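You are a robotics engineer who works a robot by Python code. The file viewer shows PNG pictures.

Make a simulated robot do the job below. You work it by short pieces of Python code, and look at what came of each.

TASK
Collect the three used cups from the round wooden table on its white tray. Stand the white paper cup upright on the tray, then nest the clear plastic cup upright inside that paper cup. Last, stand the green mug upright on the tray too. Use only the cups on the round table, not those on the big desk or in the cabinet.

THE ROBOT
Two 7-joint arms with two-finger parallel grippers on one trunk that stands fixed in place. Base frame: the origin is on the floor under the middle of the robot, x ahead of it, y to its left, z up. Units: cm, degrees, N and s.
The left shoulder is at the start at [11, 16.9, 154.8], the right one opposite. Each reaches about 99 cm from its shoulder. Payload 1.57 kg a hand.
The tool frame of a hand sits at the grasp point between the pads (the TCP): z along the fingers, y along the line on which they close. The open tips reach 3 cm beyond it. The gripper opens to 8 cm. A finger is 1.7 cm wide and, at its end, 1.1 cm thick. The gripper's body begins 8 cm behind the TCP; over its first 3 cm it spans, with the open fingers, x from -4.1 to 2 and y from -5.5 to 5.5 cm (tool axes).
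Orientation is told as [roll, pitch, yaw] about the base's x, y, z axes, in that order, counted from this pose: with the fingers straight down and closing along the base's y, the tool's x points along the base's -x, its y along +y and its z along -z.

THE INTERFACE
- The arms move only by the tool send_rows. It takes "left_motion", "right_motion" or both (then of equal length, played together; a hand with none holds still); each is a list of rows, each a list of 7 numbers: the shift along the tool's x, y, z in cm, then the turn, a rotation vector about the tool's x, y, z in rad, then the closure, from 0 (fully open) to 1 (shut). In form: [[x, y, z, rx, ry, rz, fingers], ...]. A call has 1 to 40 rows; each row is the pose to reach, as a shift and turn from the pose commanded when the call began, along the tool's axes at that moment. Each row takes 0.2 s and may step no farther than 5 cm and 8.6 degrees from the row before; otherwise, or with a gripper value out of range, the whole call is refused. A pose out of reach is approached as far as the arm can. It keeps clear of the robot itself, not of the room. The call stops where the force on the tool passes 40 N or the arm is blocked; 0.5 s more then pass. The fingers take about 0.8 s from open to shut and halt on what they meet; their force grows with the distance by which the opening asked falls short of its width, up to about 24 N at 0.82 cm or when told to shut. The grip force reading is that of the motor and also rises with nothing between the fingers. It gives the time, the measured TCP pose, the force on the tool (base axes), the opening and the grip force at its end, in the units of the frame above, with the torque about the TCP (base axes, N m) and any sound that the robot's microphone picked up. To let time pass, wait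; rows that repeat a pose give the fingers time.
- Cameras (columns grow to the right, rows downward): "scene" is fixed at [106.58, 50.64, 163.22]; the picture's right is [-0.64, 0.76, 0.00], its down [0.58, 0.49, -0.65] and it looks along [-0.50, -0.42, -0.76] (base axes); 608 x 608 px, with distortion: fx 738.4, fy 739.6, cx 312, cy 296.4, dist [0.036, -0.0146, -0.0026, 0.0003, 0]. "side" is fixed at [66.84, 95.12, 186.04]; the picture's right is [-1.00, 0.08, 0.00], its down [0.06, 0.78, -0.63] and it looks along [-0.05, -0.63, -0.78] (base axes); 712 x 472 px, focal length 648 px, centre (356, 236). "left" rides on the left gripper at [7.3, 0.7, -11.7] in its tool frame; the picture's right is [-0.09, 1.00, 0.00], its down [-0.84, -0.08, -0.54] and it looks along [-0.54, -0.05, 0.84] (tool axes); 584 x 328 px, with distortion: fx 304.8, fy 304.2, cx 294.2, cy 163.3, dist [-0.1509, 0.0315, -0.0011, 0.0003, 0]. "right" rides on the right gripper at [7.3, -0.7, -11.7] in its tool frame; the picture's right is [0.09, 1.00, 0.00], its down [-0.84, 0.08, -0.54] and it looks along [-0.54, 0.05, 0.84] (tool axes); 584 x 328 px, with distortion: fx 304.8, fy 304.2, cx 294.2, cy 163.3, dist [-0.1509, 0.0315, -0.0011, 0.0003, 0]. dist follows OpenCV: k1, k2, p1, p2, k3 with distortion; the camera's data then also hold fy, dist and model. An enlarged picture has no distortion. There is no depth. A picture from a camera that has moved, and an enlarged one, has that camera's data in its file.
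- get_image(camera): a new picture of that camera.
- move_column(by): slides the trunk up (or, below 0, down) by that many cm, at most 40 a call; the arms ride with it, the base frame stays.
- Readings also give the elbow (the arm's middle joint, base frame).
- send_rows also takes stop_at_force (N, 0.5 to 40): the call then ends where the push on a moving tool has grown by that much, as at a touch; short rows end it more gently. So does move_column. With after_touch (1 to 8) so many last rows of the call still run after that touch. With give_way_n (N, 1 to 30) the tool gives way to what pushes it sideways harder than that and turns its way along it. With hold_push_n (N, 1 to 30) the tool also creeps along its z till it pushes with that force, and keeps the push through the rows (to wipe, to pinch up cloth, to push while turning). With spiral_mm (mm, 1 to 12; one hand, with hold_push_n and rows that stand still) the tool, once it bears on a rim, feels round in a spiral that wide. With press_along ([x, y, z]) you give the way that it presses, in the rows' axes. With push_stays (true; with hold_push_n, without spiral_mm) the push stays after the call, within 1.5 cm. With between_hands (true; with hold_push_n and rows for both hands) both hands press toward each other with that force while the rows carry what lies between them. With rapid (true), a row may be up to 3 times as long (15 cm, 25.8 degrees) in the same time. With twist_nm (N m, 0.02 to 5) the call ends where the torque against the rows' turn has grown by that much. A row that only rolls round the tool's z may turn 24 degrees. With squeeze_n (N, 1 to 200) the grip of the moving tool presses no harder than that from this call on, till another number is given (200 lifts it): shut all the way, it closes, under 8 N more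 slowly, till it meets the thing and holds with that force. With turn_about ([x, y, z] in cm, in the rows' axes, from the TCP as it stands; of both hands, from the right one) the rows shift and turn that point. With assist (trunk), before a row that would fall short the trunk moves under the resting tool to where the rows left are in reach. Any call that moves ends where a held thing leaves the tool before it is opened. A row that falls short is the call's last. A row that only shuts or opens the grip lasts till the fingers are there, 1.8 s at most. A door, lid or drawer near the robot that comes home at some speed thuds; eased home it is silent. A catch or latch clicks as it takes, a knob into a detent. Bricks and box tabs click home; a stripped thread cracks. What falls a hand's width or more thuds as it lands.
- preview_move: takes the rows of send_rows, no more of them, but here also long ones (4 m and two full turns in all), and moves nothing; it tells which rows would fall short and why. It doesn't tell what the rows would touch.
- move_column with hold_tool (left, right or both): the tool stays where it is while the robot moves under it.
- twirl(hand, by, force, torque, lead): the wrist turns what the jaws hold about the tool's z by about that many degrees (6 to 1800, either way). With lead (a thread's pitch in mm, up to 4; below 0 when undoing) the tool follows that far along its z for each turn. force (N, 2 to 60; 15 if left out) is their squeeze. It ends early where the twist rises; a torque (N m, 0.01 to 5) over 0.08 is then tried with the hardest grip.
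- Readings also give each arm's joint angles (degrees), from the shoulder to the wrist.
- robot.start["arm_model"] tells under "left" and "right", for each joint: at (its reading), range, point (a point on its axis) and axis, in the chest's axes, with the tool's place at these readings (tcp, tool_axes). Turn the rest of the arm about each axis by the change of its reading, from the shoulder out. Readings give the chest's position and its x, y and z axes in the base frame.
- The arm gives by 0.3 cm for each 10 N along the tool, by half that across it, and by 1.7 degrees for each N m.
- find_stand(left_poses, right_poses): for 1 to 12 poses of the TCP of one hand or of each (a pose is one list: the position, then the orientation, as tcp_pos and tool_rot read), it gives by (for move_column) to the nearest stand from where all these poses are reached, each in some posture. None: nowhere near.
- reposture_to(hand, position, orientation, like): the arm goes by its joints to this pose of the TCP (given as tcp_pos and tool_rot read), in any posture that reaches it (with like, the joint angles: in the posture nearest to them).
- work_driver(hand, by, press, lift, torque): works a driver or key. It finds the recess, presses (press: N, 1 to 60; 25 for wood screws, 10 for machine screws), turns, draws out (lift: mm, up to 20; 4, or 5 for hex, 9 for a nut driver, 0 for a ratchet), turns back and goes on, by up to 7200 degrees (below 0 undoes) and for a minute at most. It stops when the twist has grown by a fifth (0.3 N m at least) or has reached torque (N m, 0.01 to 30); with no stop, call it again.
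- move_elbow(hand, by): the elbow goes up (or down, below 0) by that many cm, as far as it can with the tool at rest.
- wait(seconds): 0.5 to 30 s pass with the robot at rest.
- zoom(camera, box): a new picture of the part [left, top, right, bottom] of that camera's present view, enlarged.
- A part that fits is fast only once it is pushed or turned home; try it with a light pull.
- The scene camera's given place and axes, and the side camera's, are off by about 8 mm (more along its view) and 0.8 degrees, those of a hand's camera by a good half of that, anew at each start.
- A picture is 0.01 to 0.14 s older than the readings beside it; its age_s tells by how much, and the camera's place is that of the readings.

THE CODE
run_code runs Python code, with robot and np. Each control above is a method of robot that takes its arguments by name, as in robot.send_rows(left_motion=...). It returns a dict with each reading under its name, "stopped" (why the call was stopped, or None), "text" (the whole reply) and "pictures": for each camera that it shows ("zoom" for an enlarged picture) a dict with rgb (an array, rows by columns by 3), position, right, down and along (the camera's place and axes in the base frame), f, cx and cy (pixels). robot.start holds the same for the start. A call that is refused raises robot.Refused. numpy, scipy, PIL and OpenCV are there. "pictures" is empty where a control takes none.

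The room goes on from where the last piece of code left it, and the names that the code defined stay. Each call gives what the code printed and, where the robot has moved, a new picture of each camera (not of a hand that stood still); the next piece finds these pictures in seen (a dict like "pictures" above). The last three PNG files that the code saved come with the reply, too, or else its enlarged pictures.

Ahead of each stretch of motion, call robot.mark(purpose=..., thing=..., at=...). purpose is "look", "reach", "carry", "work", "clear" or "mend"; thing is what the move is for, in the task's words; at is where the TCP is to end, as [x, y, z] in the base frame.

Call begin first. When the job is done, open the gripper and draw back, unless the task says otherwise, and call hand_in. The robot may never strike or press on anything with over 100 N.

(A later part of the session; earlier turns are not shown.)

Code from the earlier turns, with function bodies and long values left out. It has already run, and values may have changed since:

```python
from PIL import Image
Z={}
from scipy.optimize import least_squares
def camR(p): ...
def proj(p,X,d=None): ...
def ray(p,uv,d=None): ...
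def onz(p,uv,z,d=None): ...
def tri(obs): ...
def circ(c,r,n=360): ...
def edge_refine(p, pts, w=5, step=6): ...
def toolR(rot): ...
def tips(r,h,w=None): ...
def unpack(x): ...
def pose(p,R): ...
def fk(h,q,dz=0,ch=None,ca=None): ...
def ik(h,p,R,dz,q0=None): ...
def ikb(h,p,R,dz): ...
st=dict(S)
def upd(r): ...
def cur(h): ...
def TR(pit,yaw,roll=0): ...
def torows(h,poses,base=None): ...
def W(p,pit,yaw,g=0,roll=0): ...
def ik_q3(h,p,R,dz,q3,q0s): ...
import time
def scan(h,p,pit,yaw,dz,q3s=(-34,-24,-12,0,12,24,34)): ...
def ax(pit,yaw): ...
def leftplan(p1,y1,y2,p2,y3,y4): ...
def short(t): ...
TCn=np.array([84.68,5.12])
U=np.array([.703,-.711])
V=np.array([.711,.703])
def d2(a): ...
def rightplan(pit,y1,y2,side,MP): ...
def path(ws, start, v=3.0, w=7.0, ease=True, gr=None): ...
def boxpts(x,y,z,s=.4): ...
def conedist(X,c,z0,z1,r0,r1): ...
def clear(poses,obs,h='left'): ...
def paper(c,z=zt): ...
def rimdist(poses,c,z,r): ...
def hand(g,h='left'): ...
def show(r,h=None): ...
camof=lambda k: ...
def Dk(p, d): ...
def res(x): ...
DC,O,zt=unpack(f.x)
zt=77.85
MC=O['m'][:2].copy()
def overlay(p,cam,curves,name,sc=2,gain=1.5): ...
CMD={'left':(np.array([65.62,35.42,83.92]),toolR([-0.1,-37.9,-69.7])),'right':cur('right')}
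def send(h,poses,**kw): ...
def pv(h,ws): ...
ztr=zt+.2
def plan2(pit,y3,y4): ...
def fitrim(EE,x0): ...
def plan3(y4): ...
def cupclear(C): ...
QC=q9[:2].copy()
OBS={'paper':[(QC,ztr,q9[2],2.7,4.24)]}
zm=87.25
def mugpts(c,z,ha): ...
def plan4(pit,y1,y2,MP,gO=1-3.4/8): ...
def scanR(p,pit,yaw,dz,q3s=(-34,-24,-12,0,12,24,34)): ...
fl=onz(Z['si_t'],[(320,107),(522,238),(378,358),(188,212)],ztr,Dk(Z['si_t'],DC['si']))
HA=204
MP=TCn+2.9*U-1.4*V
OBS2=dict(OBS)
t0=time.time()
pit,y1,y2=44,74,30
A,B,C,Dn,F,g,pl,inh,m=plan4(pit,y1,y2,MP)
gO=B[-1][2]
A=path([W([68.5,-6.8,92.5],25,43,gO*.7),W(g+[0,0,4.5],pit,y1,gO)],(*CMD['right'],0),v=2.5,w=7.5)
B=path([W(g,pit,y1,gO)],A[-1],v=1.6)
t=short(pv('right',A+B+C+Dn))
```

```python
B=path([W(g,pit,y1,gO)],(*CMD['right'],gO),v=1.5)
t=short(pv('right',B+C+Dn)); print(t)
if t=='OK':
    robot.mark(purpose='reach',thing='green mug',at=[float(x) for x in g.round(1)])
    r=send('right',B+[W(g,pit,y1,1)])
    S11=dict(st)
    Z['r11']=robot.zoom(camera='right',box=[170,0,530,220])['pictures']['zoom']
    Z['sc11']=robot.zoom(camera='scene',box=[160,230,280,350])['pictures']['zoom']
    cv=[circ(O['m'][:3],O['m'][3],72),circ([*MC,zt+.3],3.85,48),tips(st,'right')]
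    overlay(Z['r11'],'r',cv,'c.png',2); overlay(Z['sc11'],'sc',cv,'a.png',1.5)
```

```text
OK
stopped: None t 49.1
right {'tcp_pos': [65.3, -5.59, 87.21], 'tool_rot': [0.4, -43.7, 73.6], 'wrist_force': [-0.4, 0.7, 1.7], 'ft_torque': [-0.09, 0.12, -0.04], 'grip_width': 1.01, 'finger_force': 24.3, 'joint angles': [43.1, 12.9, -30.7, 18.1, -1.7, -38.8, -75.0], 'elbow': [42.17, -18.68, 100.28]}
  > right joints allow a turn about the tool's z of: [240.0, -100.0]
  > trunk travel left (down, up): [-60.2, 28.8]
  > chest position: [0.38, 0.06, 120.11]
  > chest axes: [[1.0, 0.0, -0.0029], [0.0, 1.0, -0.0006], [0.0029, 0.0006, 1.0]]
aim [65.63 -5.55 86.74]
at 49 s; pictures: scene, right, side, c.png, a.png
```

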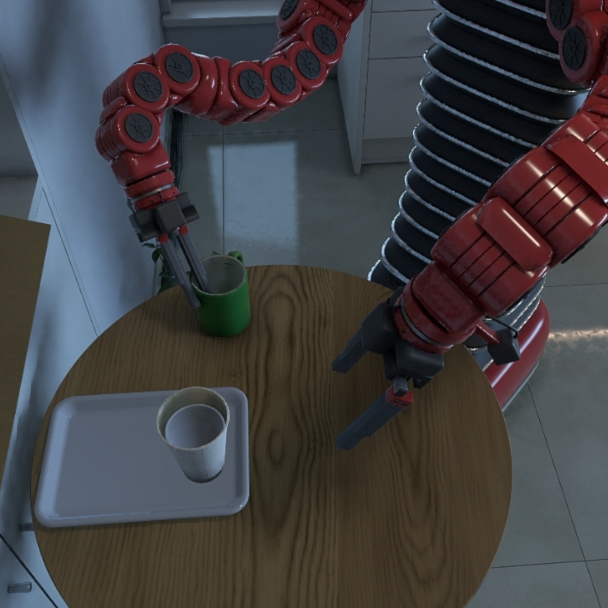

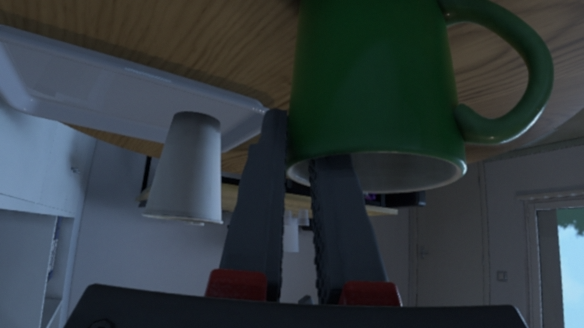

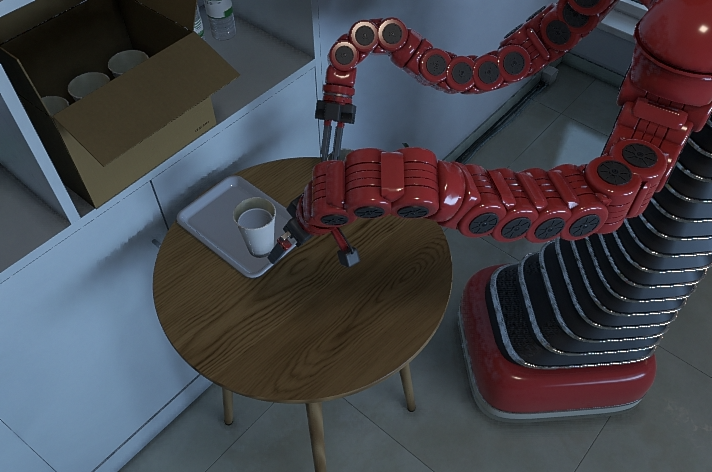

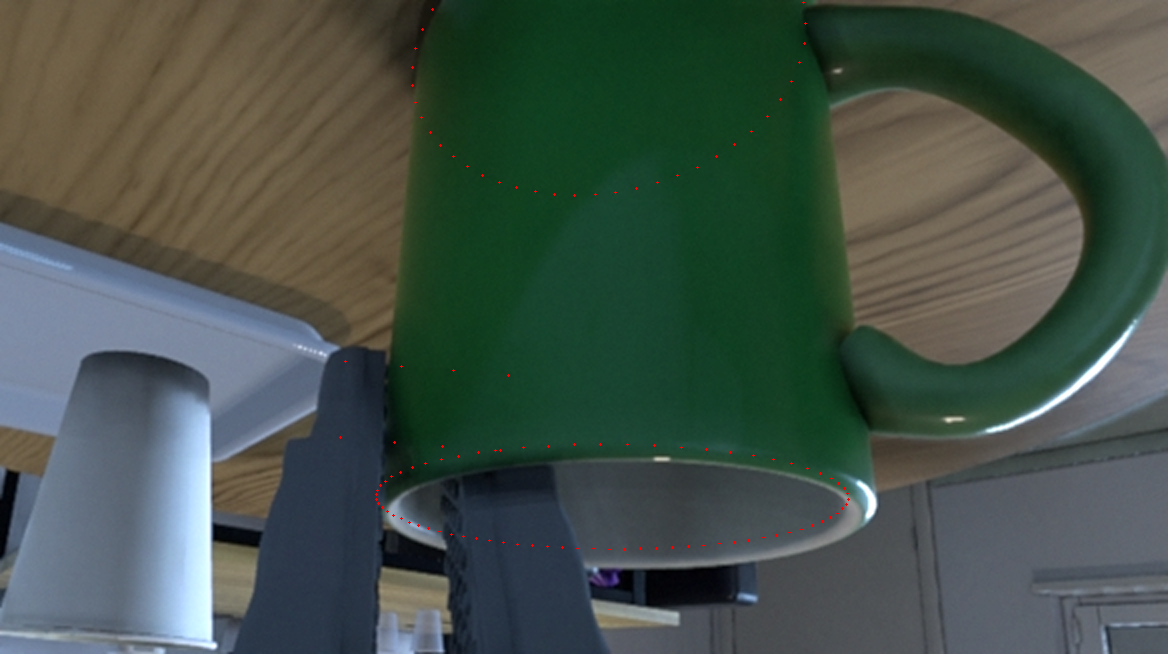

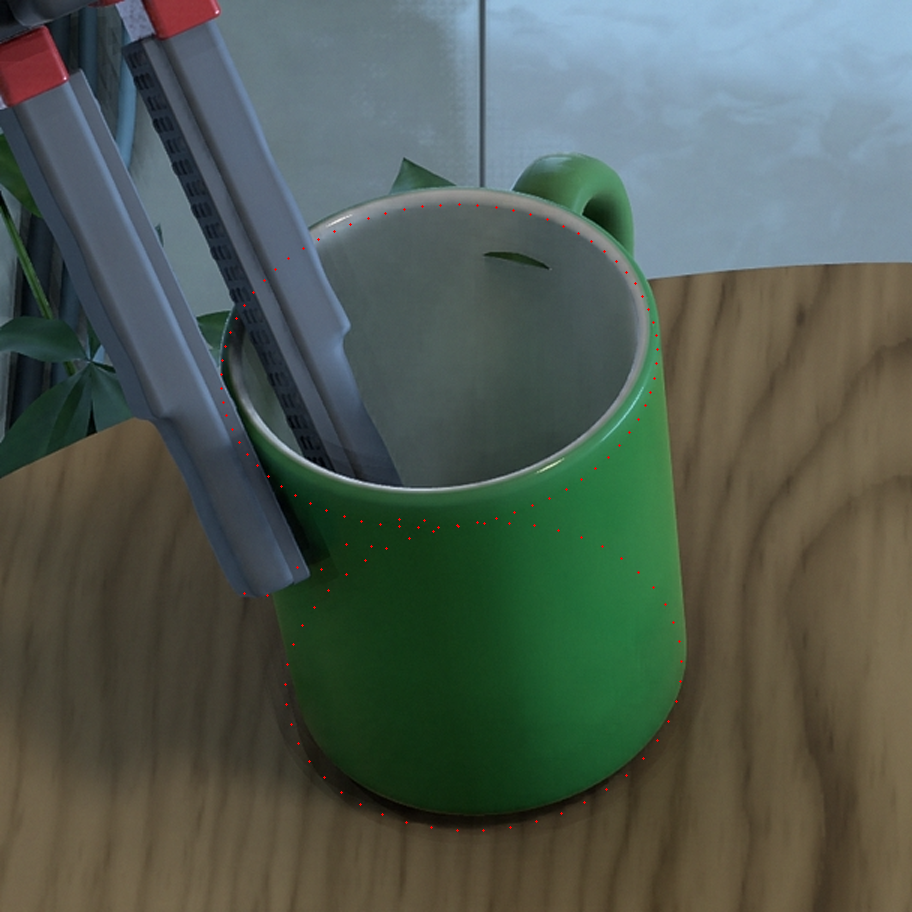

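```python
p11,R11=cur('right'); MC2=MC+np.array([-.3,-.02])
inh=R11.T@(np.r_[MC2,zt]-p11); print(inh)
c0,Rc=CMD['right']
L1=path([W(c0+[1.2,0,3],pit,y1-2,1)],(c0,Rc,1),v=1.5)
t=short(pv('right',L1)); print(t)
if t=='OK':
    robot.mark(purpose='carry',thing='green mug',at=[float(x) for x in pl.round(1)])
    r=send('right',L1)
    p,R=cur('right'); bc=p+R@inh; print(bc)
    Z['r12']=robot.zoom(camera='right',box=[170,0,530,220])['pictures']['zoom']
    Z['sc12']=robot.zoom(camera='scene',box=[150,220,280,350])['pictures']['zoom']
    cv=[circ(bc+[0,0,9.4],3.97,72),circ(bc+[0,0,.3],3.85,48)]
    overlay(Z['sc12'],'sc',cv,'a.png',1.5)
    Image.fromarray(np.clip(np.vstack([Z['r11']['rgb'],Z['r12']['rgb']]).astype(float)*1.7,0,255).astype(np.uint8)).resize((876,981)).save('c.png')
```

```text
[6.018 3.385 7.219]
OK
stopped: None t 50.5
right {'tcp_pos': [66.73, -5.87, 90.04], 'tool_rot': [-0.1, -44.0, 72.3], 'wrist_force': [-0.8, 0.1, -2.8], 'ft_torque': [-0.02, -0.07, -0.01], 'grip_width': 0.97, 'finger_force': 23.8, 'joint angles': [44.7, 14.4, -31.5, 17.3, 0.3, -38.4, -70.2], 'elbow': [42.62, -19.78, 101.68]}
  > right joints allow a turn about the tool's z of: [240.0, -100.0]
  > trunk travel left (down, up): [-60.2, 28.8]
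  > chest position: [0.47, 0.09, 120.13]
  > chest axes: [[1.0, 0.0, -0.0035], [0.0, 1.0, -0.0005], [0.0035, 0.0005, 1.0]]
aim [66.83 -5.55 89.74]
[63.727 -4.188 80.662]
at 51 s; pictures: scene, right, side, a.png, c.png
```

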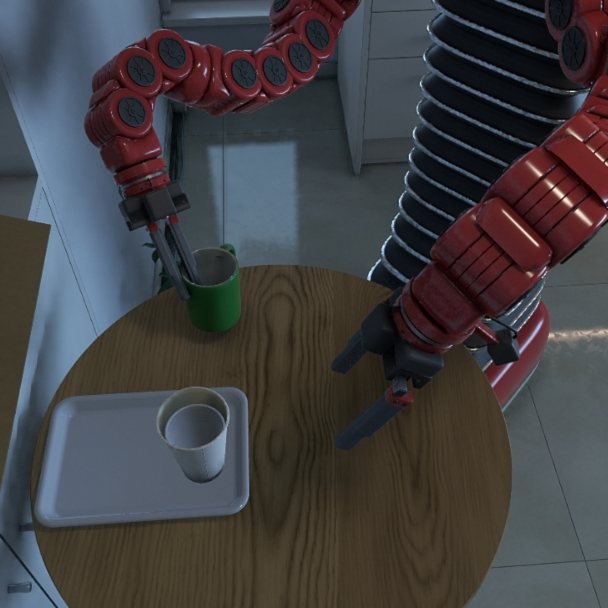

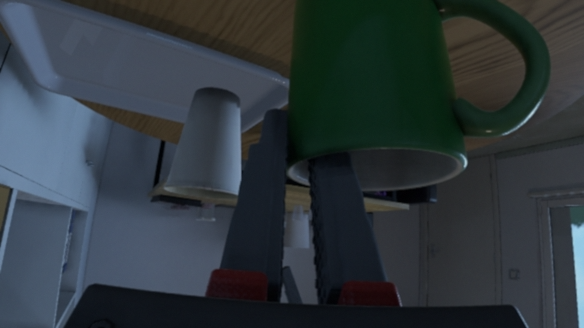

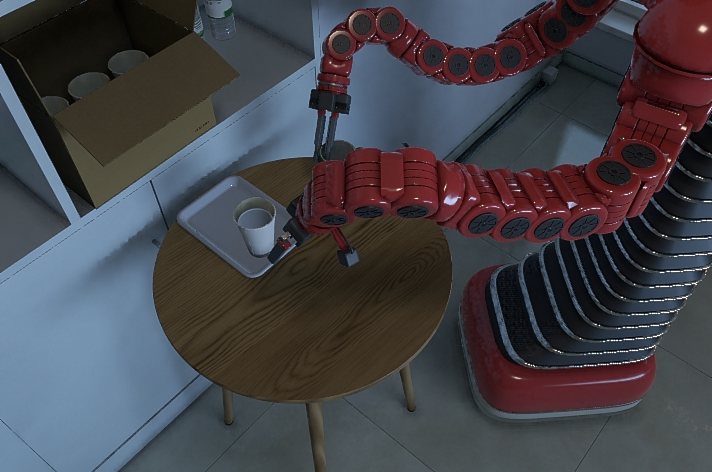

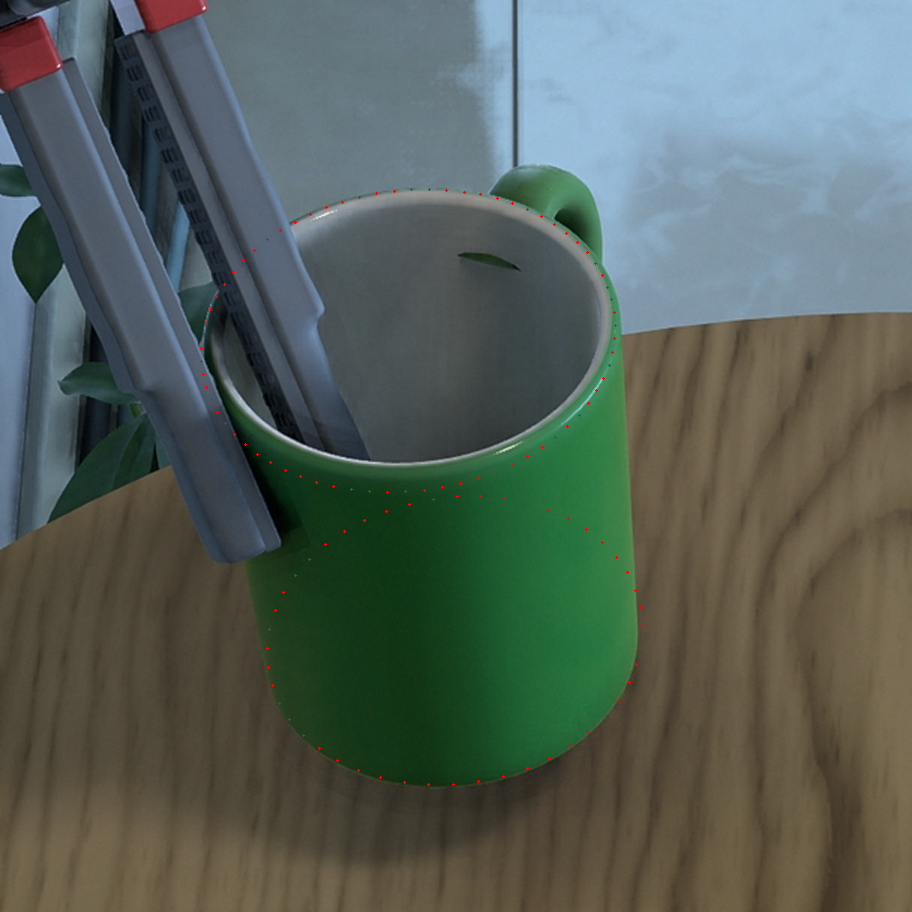

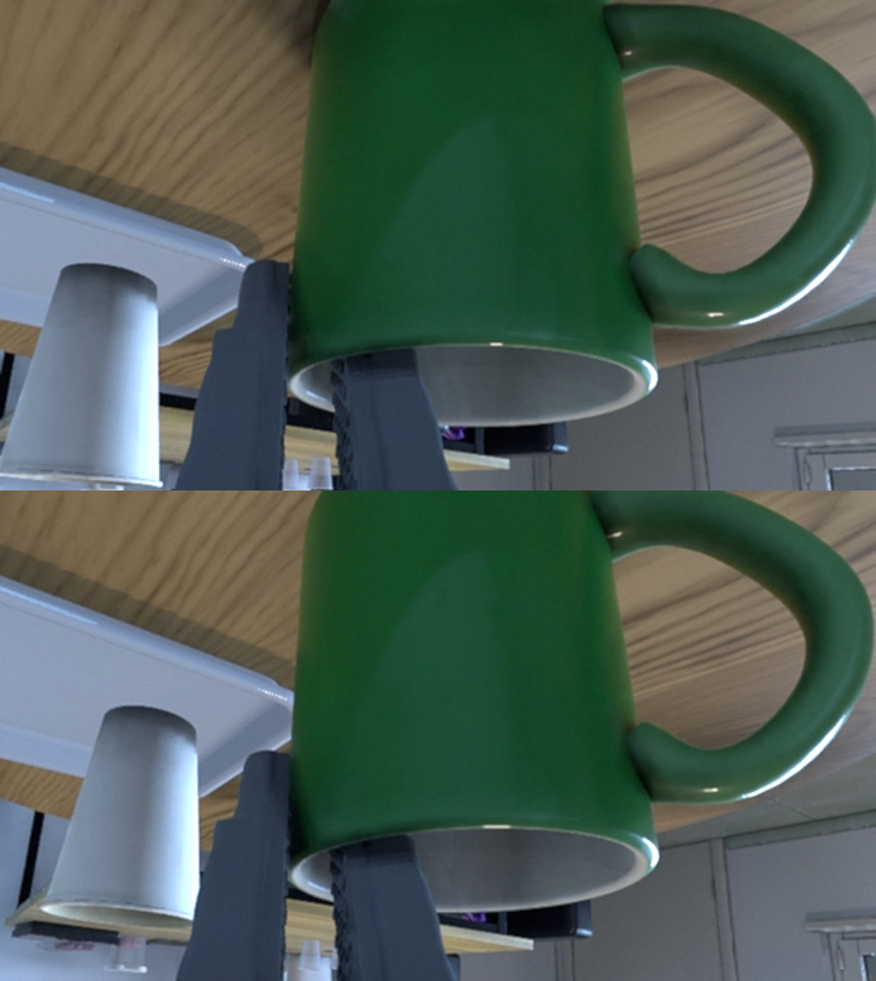

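```python
CMD['right']=(np.array([66.72,-5.7,90.05]),TR(44,72.1))
def at(c,dz,y): return W(np.r_[c,zt+dz]-TR(pit,y)@inh,pit,y,1)
C=path([at((MC+MP)/2+[0,-1.8],3.5,50),at(MP+[-2,-1.4],3.2,y2+2),at(MP,1.2,y2)],(*CMD['right'],1),v=2.2,w=4.5)
plf=at(MP,-.2,y2)
ms=[]
for p,R,_ in C+[plf]:
    c=p+R@inh; yaw=np.degrees(np.arctan2(-R[0,1],R[1,1]))
    ms.append((round(float(conedist(mugpts(c[:2],c[2],HA-y1+yaw),*OBS['paper'][0]).min()),1),round(float((c[:2]-TCn)@V),1),round(float(c[2]-zt),1)))
t=short(pv('right',C+[plf])); print(t,len(C),ms,clear(C,OBS,'right'))
if t=='OK' and min(m[0] for m in ms)>1.2:
    robot.mark(purpose='carry',thing='green mug',at=[float(x) for x in at(MP,.2,y2)[0].round(1)])
    r=send('right',C)
    p,R=cur('right'); bc=p+R@inh; print(bc,(bc[:2]-TCn)@U,(bc[:2]-TCn)@V)
    Z['sc13']=robot.zoom(camera='scene',box=[30,320,260,550])['pictures']['zoom']
    Z['si13']=robot.zoom(camera='side',box=[170,150,320,290])['pictures']['zoom']
    cv=[circ(bc+[0,0,9.4],3.97,72),circ([*bc[:2],ztr],3.85,48)]
    overlay(Z['sc13'],'sc',cv,'a.png',1.5); overlay(Z['si13'],'si',cv,'b.png',1.5)
```

```text
OK 13 [(13.8, -20.7, 2.9), (12.6, -19.5, 3.1), (11.0, -17.9, 3.3), (9.5, -16.3, 3.4), (8.1, -14.6, 3.5), (6.8, -12.9, 3.5), (5.5, -11.0, 3.5), (4.3, -9.0, 3.4), (3.2, -6.8, 3.4), (2.5, -4.6, 3.3), (2.0, -2.6, 2.6), (1.8, -1.8, 1.6), (1.8, -1.4, 1.2), (2.0, -1.4, -0.2)] {'b-flap': (5.09, 10)}
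stopped: None t 53.8
right {'tcp_pos': [86.99, -1.24, 88.09], 'tool_rot': [0.1, -44.1, 29.8], 'wrist_force': [0.1, 1.2, -3.2], 'ft_torque': [-0.1, -0.04, -0.01], 'grip_width': 0.97, 'finger_force': 24.3, 'joint angles': [2.4, 28.8, -5.6, -0.2, 19.9, -15.1, -30.2], 'elbow': [52.79, -13.96, 109.57]}
  > right joints allow a turn about the tool's z of: [210.0, -140.0]
  > trunk travel left (down, up): [-60.2, 28.8]
  > chest position: [0.43, 0.11, 120.05]
  > chest axes: [[1.0, 0.0001, -0.004], [-0.0001, 1.0, -0.0008], [0.004, 0.0008, 1.0]]
aim [86.82 -1.2  88.42]
[85.907  2.055 78.722] 3.0421738209190785 -1.2824496601275457
at 54 s; pictures: scene, right, side, a.png, b.png
```

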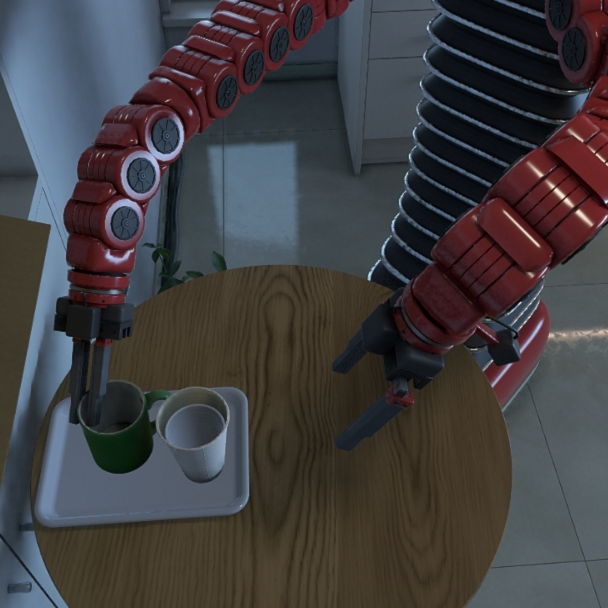

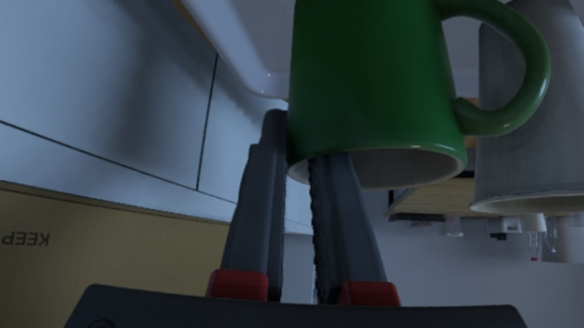

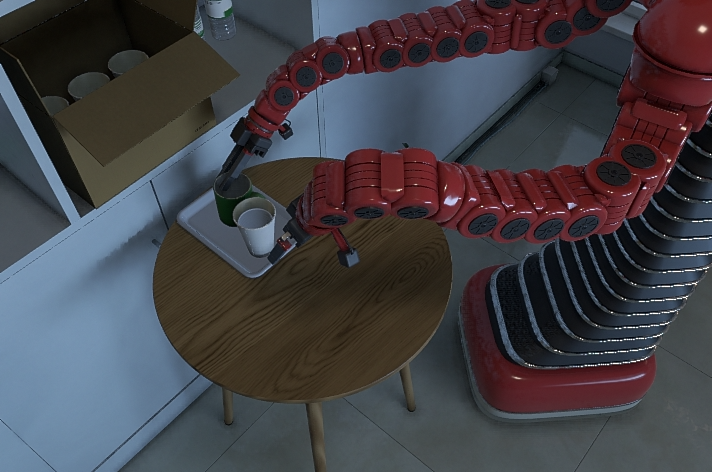

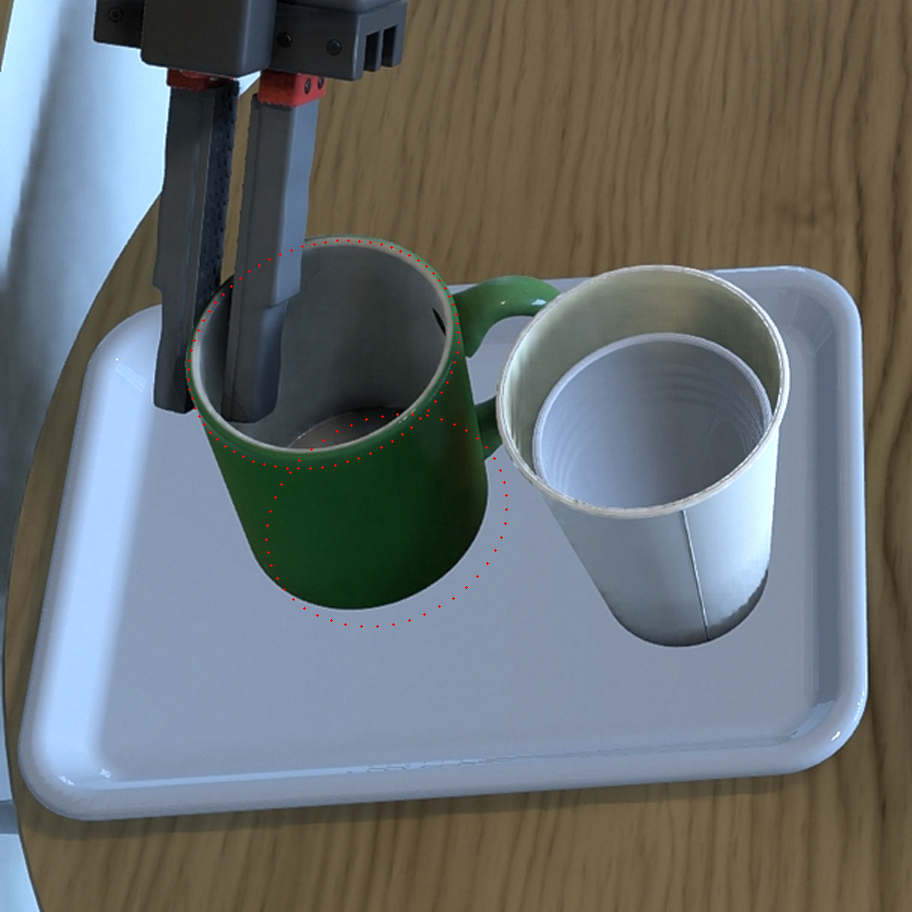

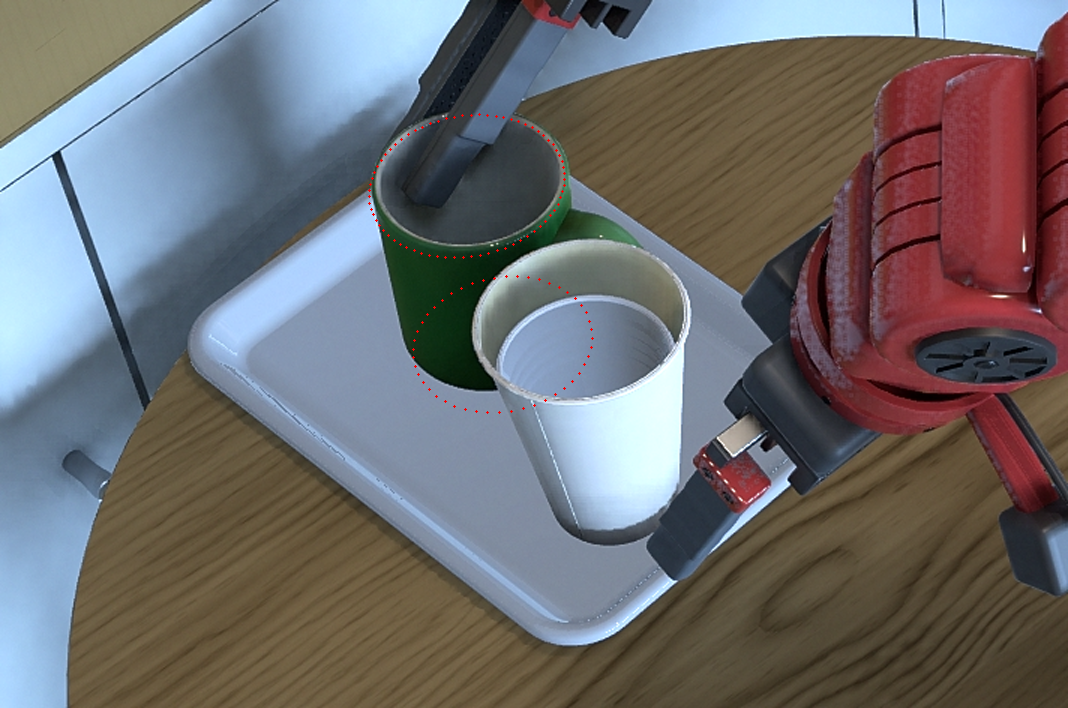

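```python
c0,Rc=CMD['right']
rows=[(c0-[0,0,d],Rc,1) for d in (.25,.45,.6,.72,.84,.96,1.08,1.2,1.32)]
t=short(pv('right',rows)); print(t)
if t=='OK':
    robot.mark(purpose='carry',thing='green mug',at=[float(x) for x in at(MP,.2,y2)[0].round(1)])
    r=send('right',rows,stop_at_force=3)
    p,R=cur('right'); print(p+R@inh)
```

```text
OK
stopped: stopped in row 6 (right hand): the force on the tool changed by as much as was asked; the commanded pose now lies on the row's line, as far along as the tool got t 55.4
right {'tcp_pos': [86.95, -1.2, 87.58], 'tool_rot': [0.4, -43.8, 29.8], 'wrist_force': [0.8, -0.2, -2.0], 'ft_torque': [-0.04, 0.01, 0.03], 'grip_width': 0.97, 'finger_force': 24.1, 'joint angles': [-5.8, 27.4, 0.1, 1.8, 22.0, -16.7, -32.3], 'elbow': [52.35, -12.93, 108.47]}
  > right joints allow a turn about the tool's z of: [210.0, -140.0]
  > trunk travel left (down, up): [-60.1, 28.9]
  > chest position: [0.39, 0.12, 120.09]
  > chest axes: [[1.0, 0.0001, -0.0036], [-0.0001, 1.0, -0.0008], [0.0036, 0.0008, 1.0]]
  > stopped in row 6 (right hand): the force on the tool changed by as much as was asked; the commanded pose now lies on the row's line, as far along as the tool got
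aim [86.82 -1.2  87.1 ]
[85.795  2.097 78.221]
at 55 s; pictures: scene, right, side
```

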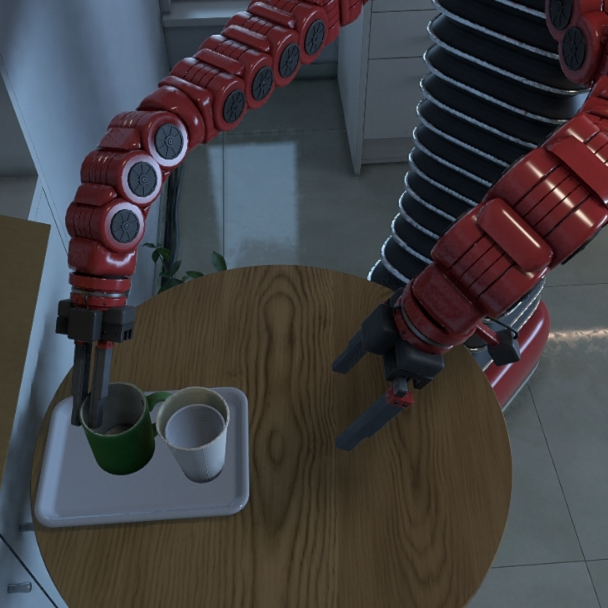

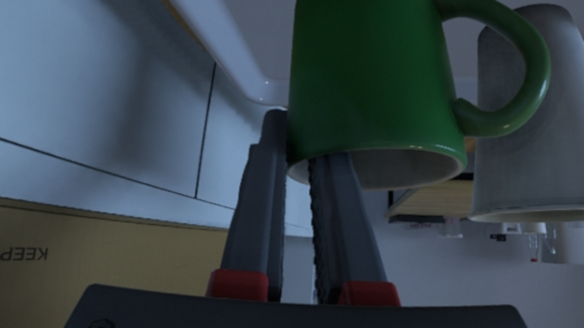

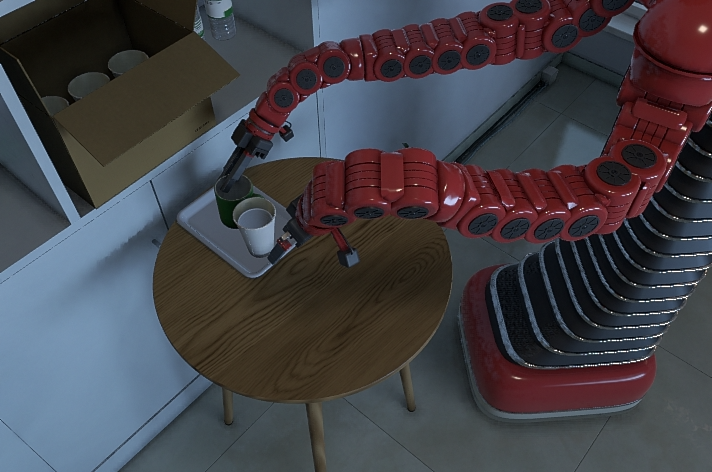

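```python
c0,Rc=CMD['right']; a=Rc[:,2]; lo=c0-[0,0,.1]
F=[(lo,Rc,1),(lo,Rc,gO)]+path([(lo-5*a+[0,0,.6],Rc,gO),(lo-8*a+[0,0,.8],Rc,gO*.8),W([73,-9,97],35,45,0)],(lo,Rc,gO),v=2.6)
MPn=np.array([85.8,2.1])
def wall(poses):
    o=[]
    for p,R,g_ in poses:
        X=hand(g_,'right')['f']@R.T+p; dr=np.abs(np.linalg.norm(X[:,:2]-MPn,axis=1)-3.75)-.25; dz=X[:,2]-(ztr+9.5)
        o.append(round(float(np.where((dr>0)&(dz>0),np.hypot(dr,dz),np.maximum(dr,dz)).min()),1))
    return o
t=short(pv('right',F)); print(t,wall(F[1:]),clear(F,OBS,'right'))
if t=='OK' and min(wall(F[1:]))>.5:
    robot.mark(purpose='clear',thing='green mug',at=[73,-9,97])
    r=send('right',F)
    robot.zoom(camera='scene',box=[20,320,270,570]); robot.zoom(camera='side',box=[170,150,320,290])
```

```text
OK [0.8, 0.8, 1.0, 1.4, 3.2, 5.0, 7.1, 9.3, 11.6, 12.7, 13.1] {'b-flap': (5.09, 5), 'f-paper': (5.91, 2)}
stopped: None t 58.6
right {'tcp_pos': [72.67, -8.93, 97.08], 'tool_rot': [-0.8, -35.2, 45.2], 'wrist_force': [1.2, -0.6, -0.2], 'ft_torque': [-0.01, 0.01, 0.02], 'grip_width': 7.76, 'finger_force': 0.1, 'joint angles': [5.9, 19.9, -0.1, 22.0, 30.1, -39.7, -29.4], 'elbow': [47.13, -20.79, 105.05]}
  > right joints allow a turn about the tool's z of: [200.0, -140.0]
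  > trunk travel left (down, up): [-60.1, 28.9]
  > chest position: [0.39, 0.09, 119.85]
  > chest axes: [[1.0, 0.0, -0.0034], [0.0, 1.0, -0.0006], [0.0034, 0.0006, 1.0]]
aim [73. -9. 97.]
at 59 s; pictures: scene, right, side, 250_zoom.png, 251_zoom.png
```

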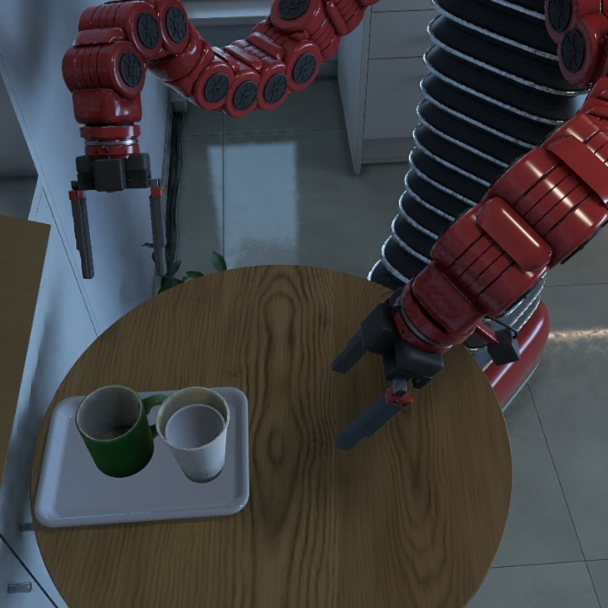

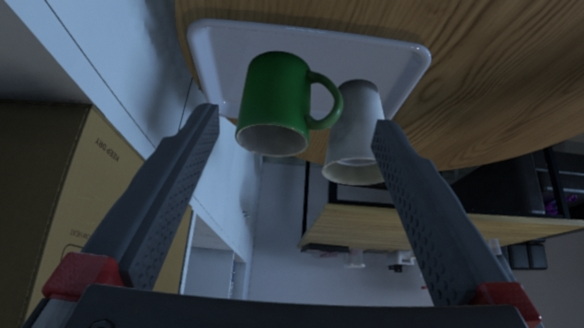

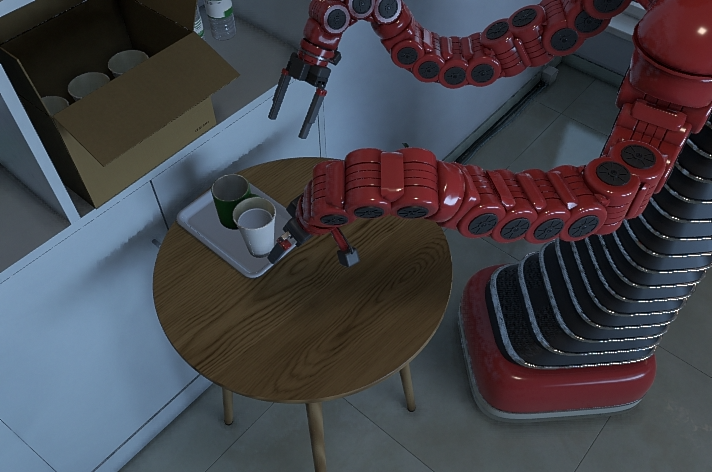

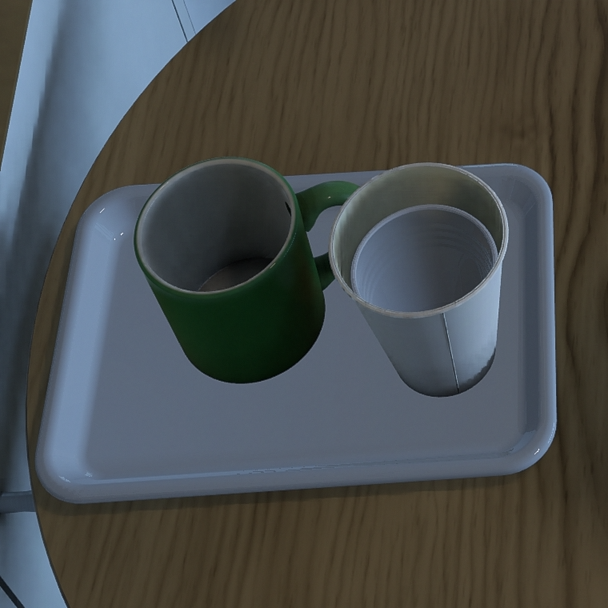

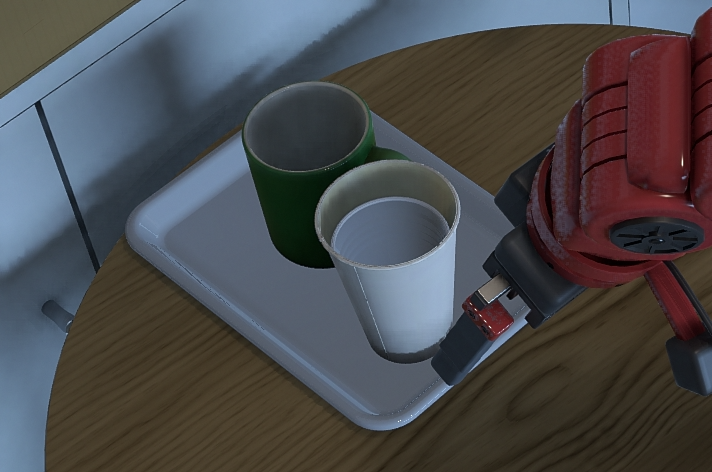

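```python
z=robot.zoom(camera='scene',box=[20,335,270,585])['pictures']['zoom']; Z['sc14']=z
mb=onz(z,[(192,328),(215,341),(240,346),(285,335),(315,306)],ztr+.3,Dk(z,DC['sc']))
mc=least_squares(lambda x:np.linalg.norm(mb[:,:2]-x,axis=1)-3.83,[86,2]).x; print('mug',mc,(mc-TCn)@U,(mc-TCn)@V,'gap',np.linalg.norm(mc-QC)-4-4.24)
overlay(z,'sc',[circ([*mc,ztr+9.45],3.97,60),circ([*mc,ztr+.3],3.83,48),circ([*QC,ztr+11.25],4.24,60),circ([*QC,ztr],2.66,36),circ([*QC,ztr+8.9],3.55,48)],'a.png',1.6)
Image.fromarray(np.clip(np.abs(z['rgb'].astype(float)-Z['sc_t']['rgb'])*4,0,255).astype(np.uint8)).save('d.png')
```

```text
mug [86.236  1.837] 3.4277835711624545 -1.2015025020023766 gap 2.1494953419524823
at 59 s; pictures: a.png, d.png
```

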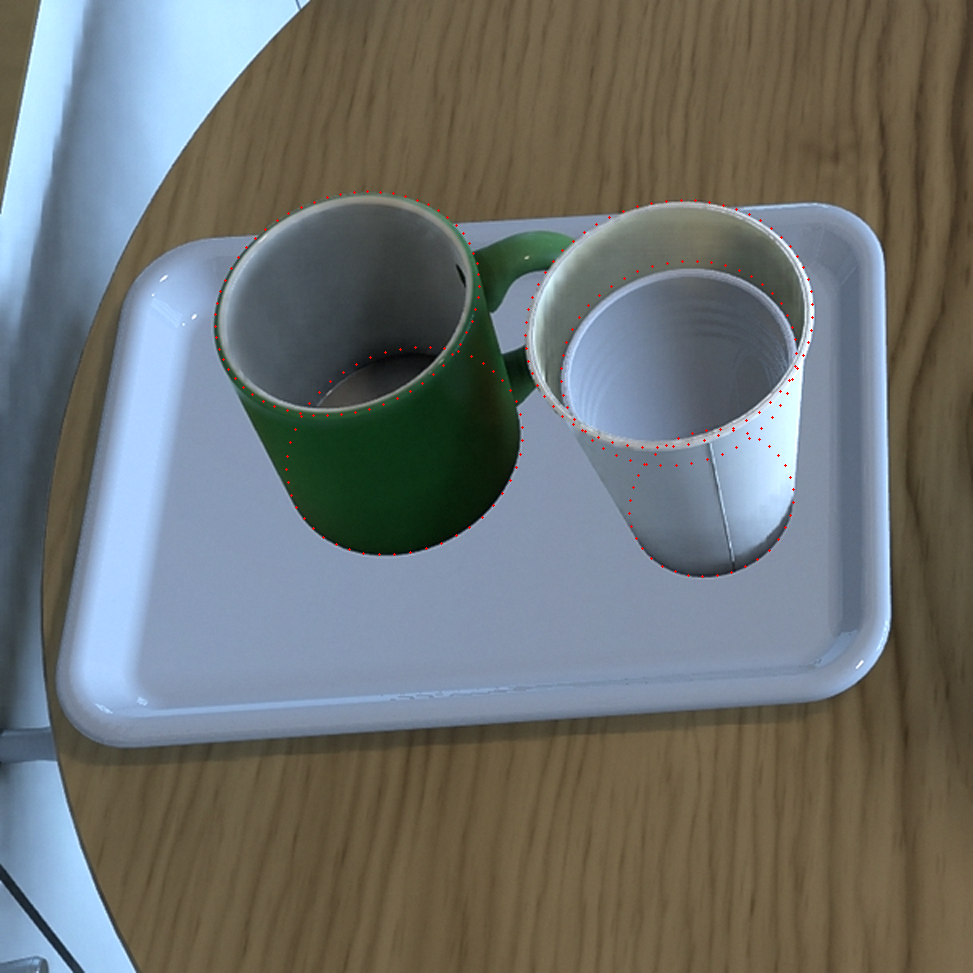

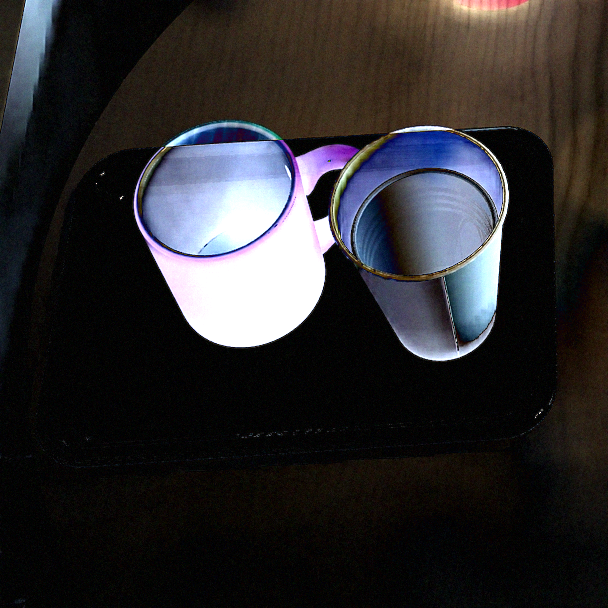

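Request:
hand_in()

```text
Handed in.
```

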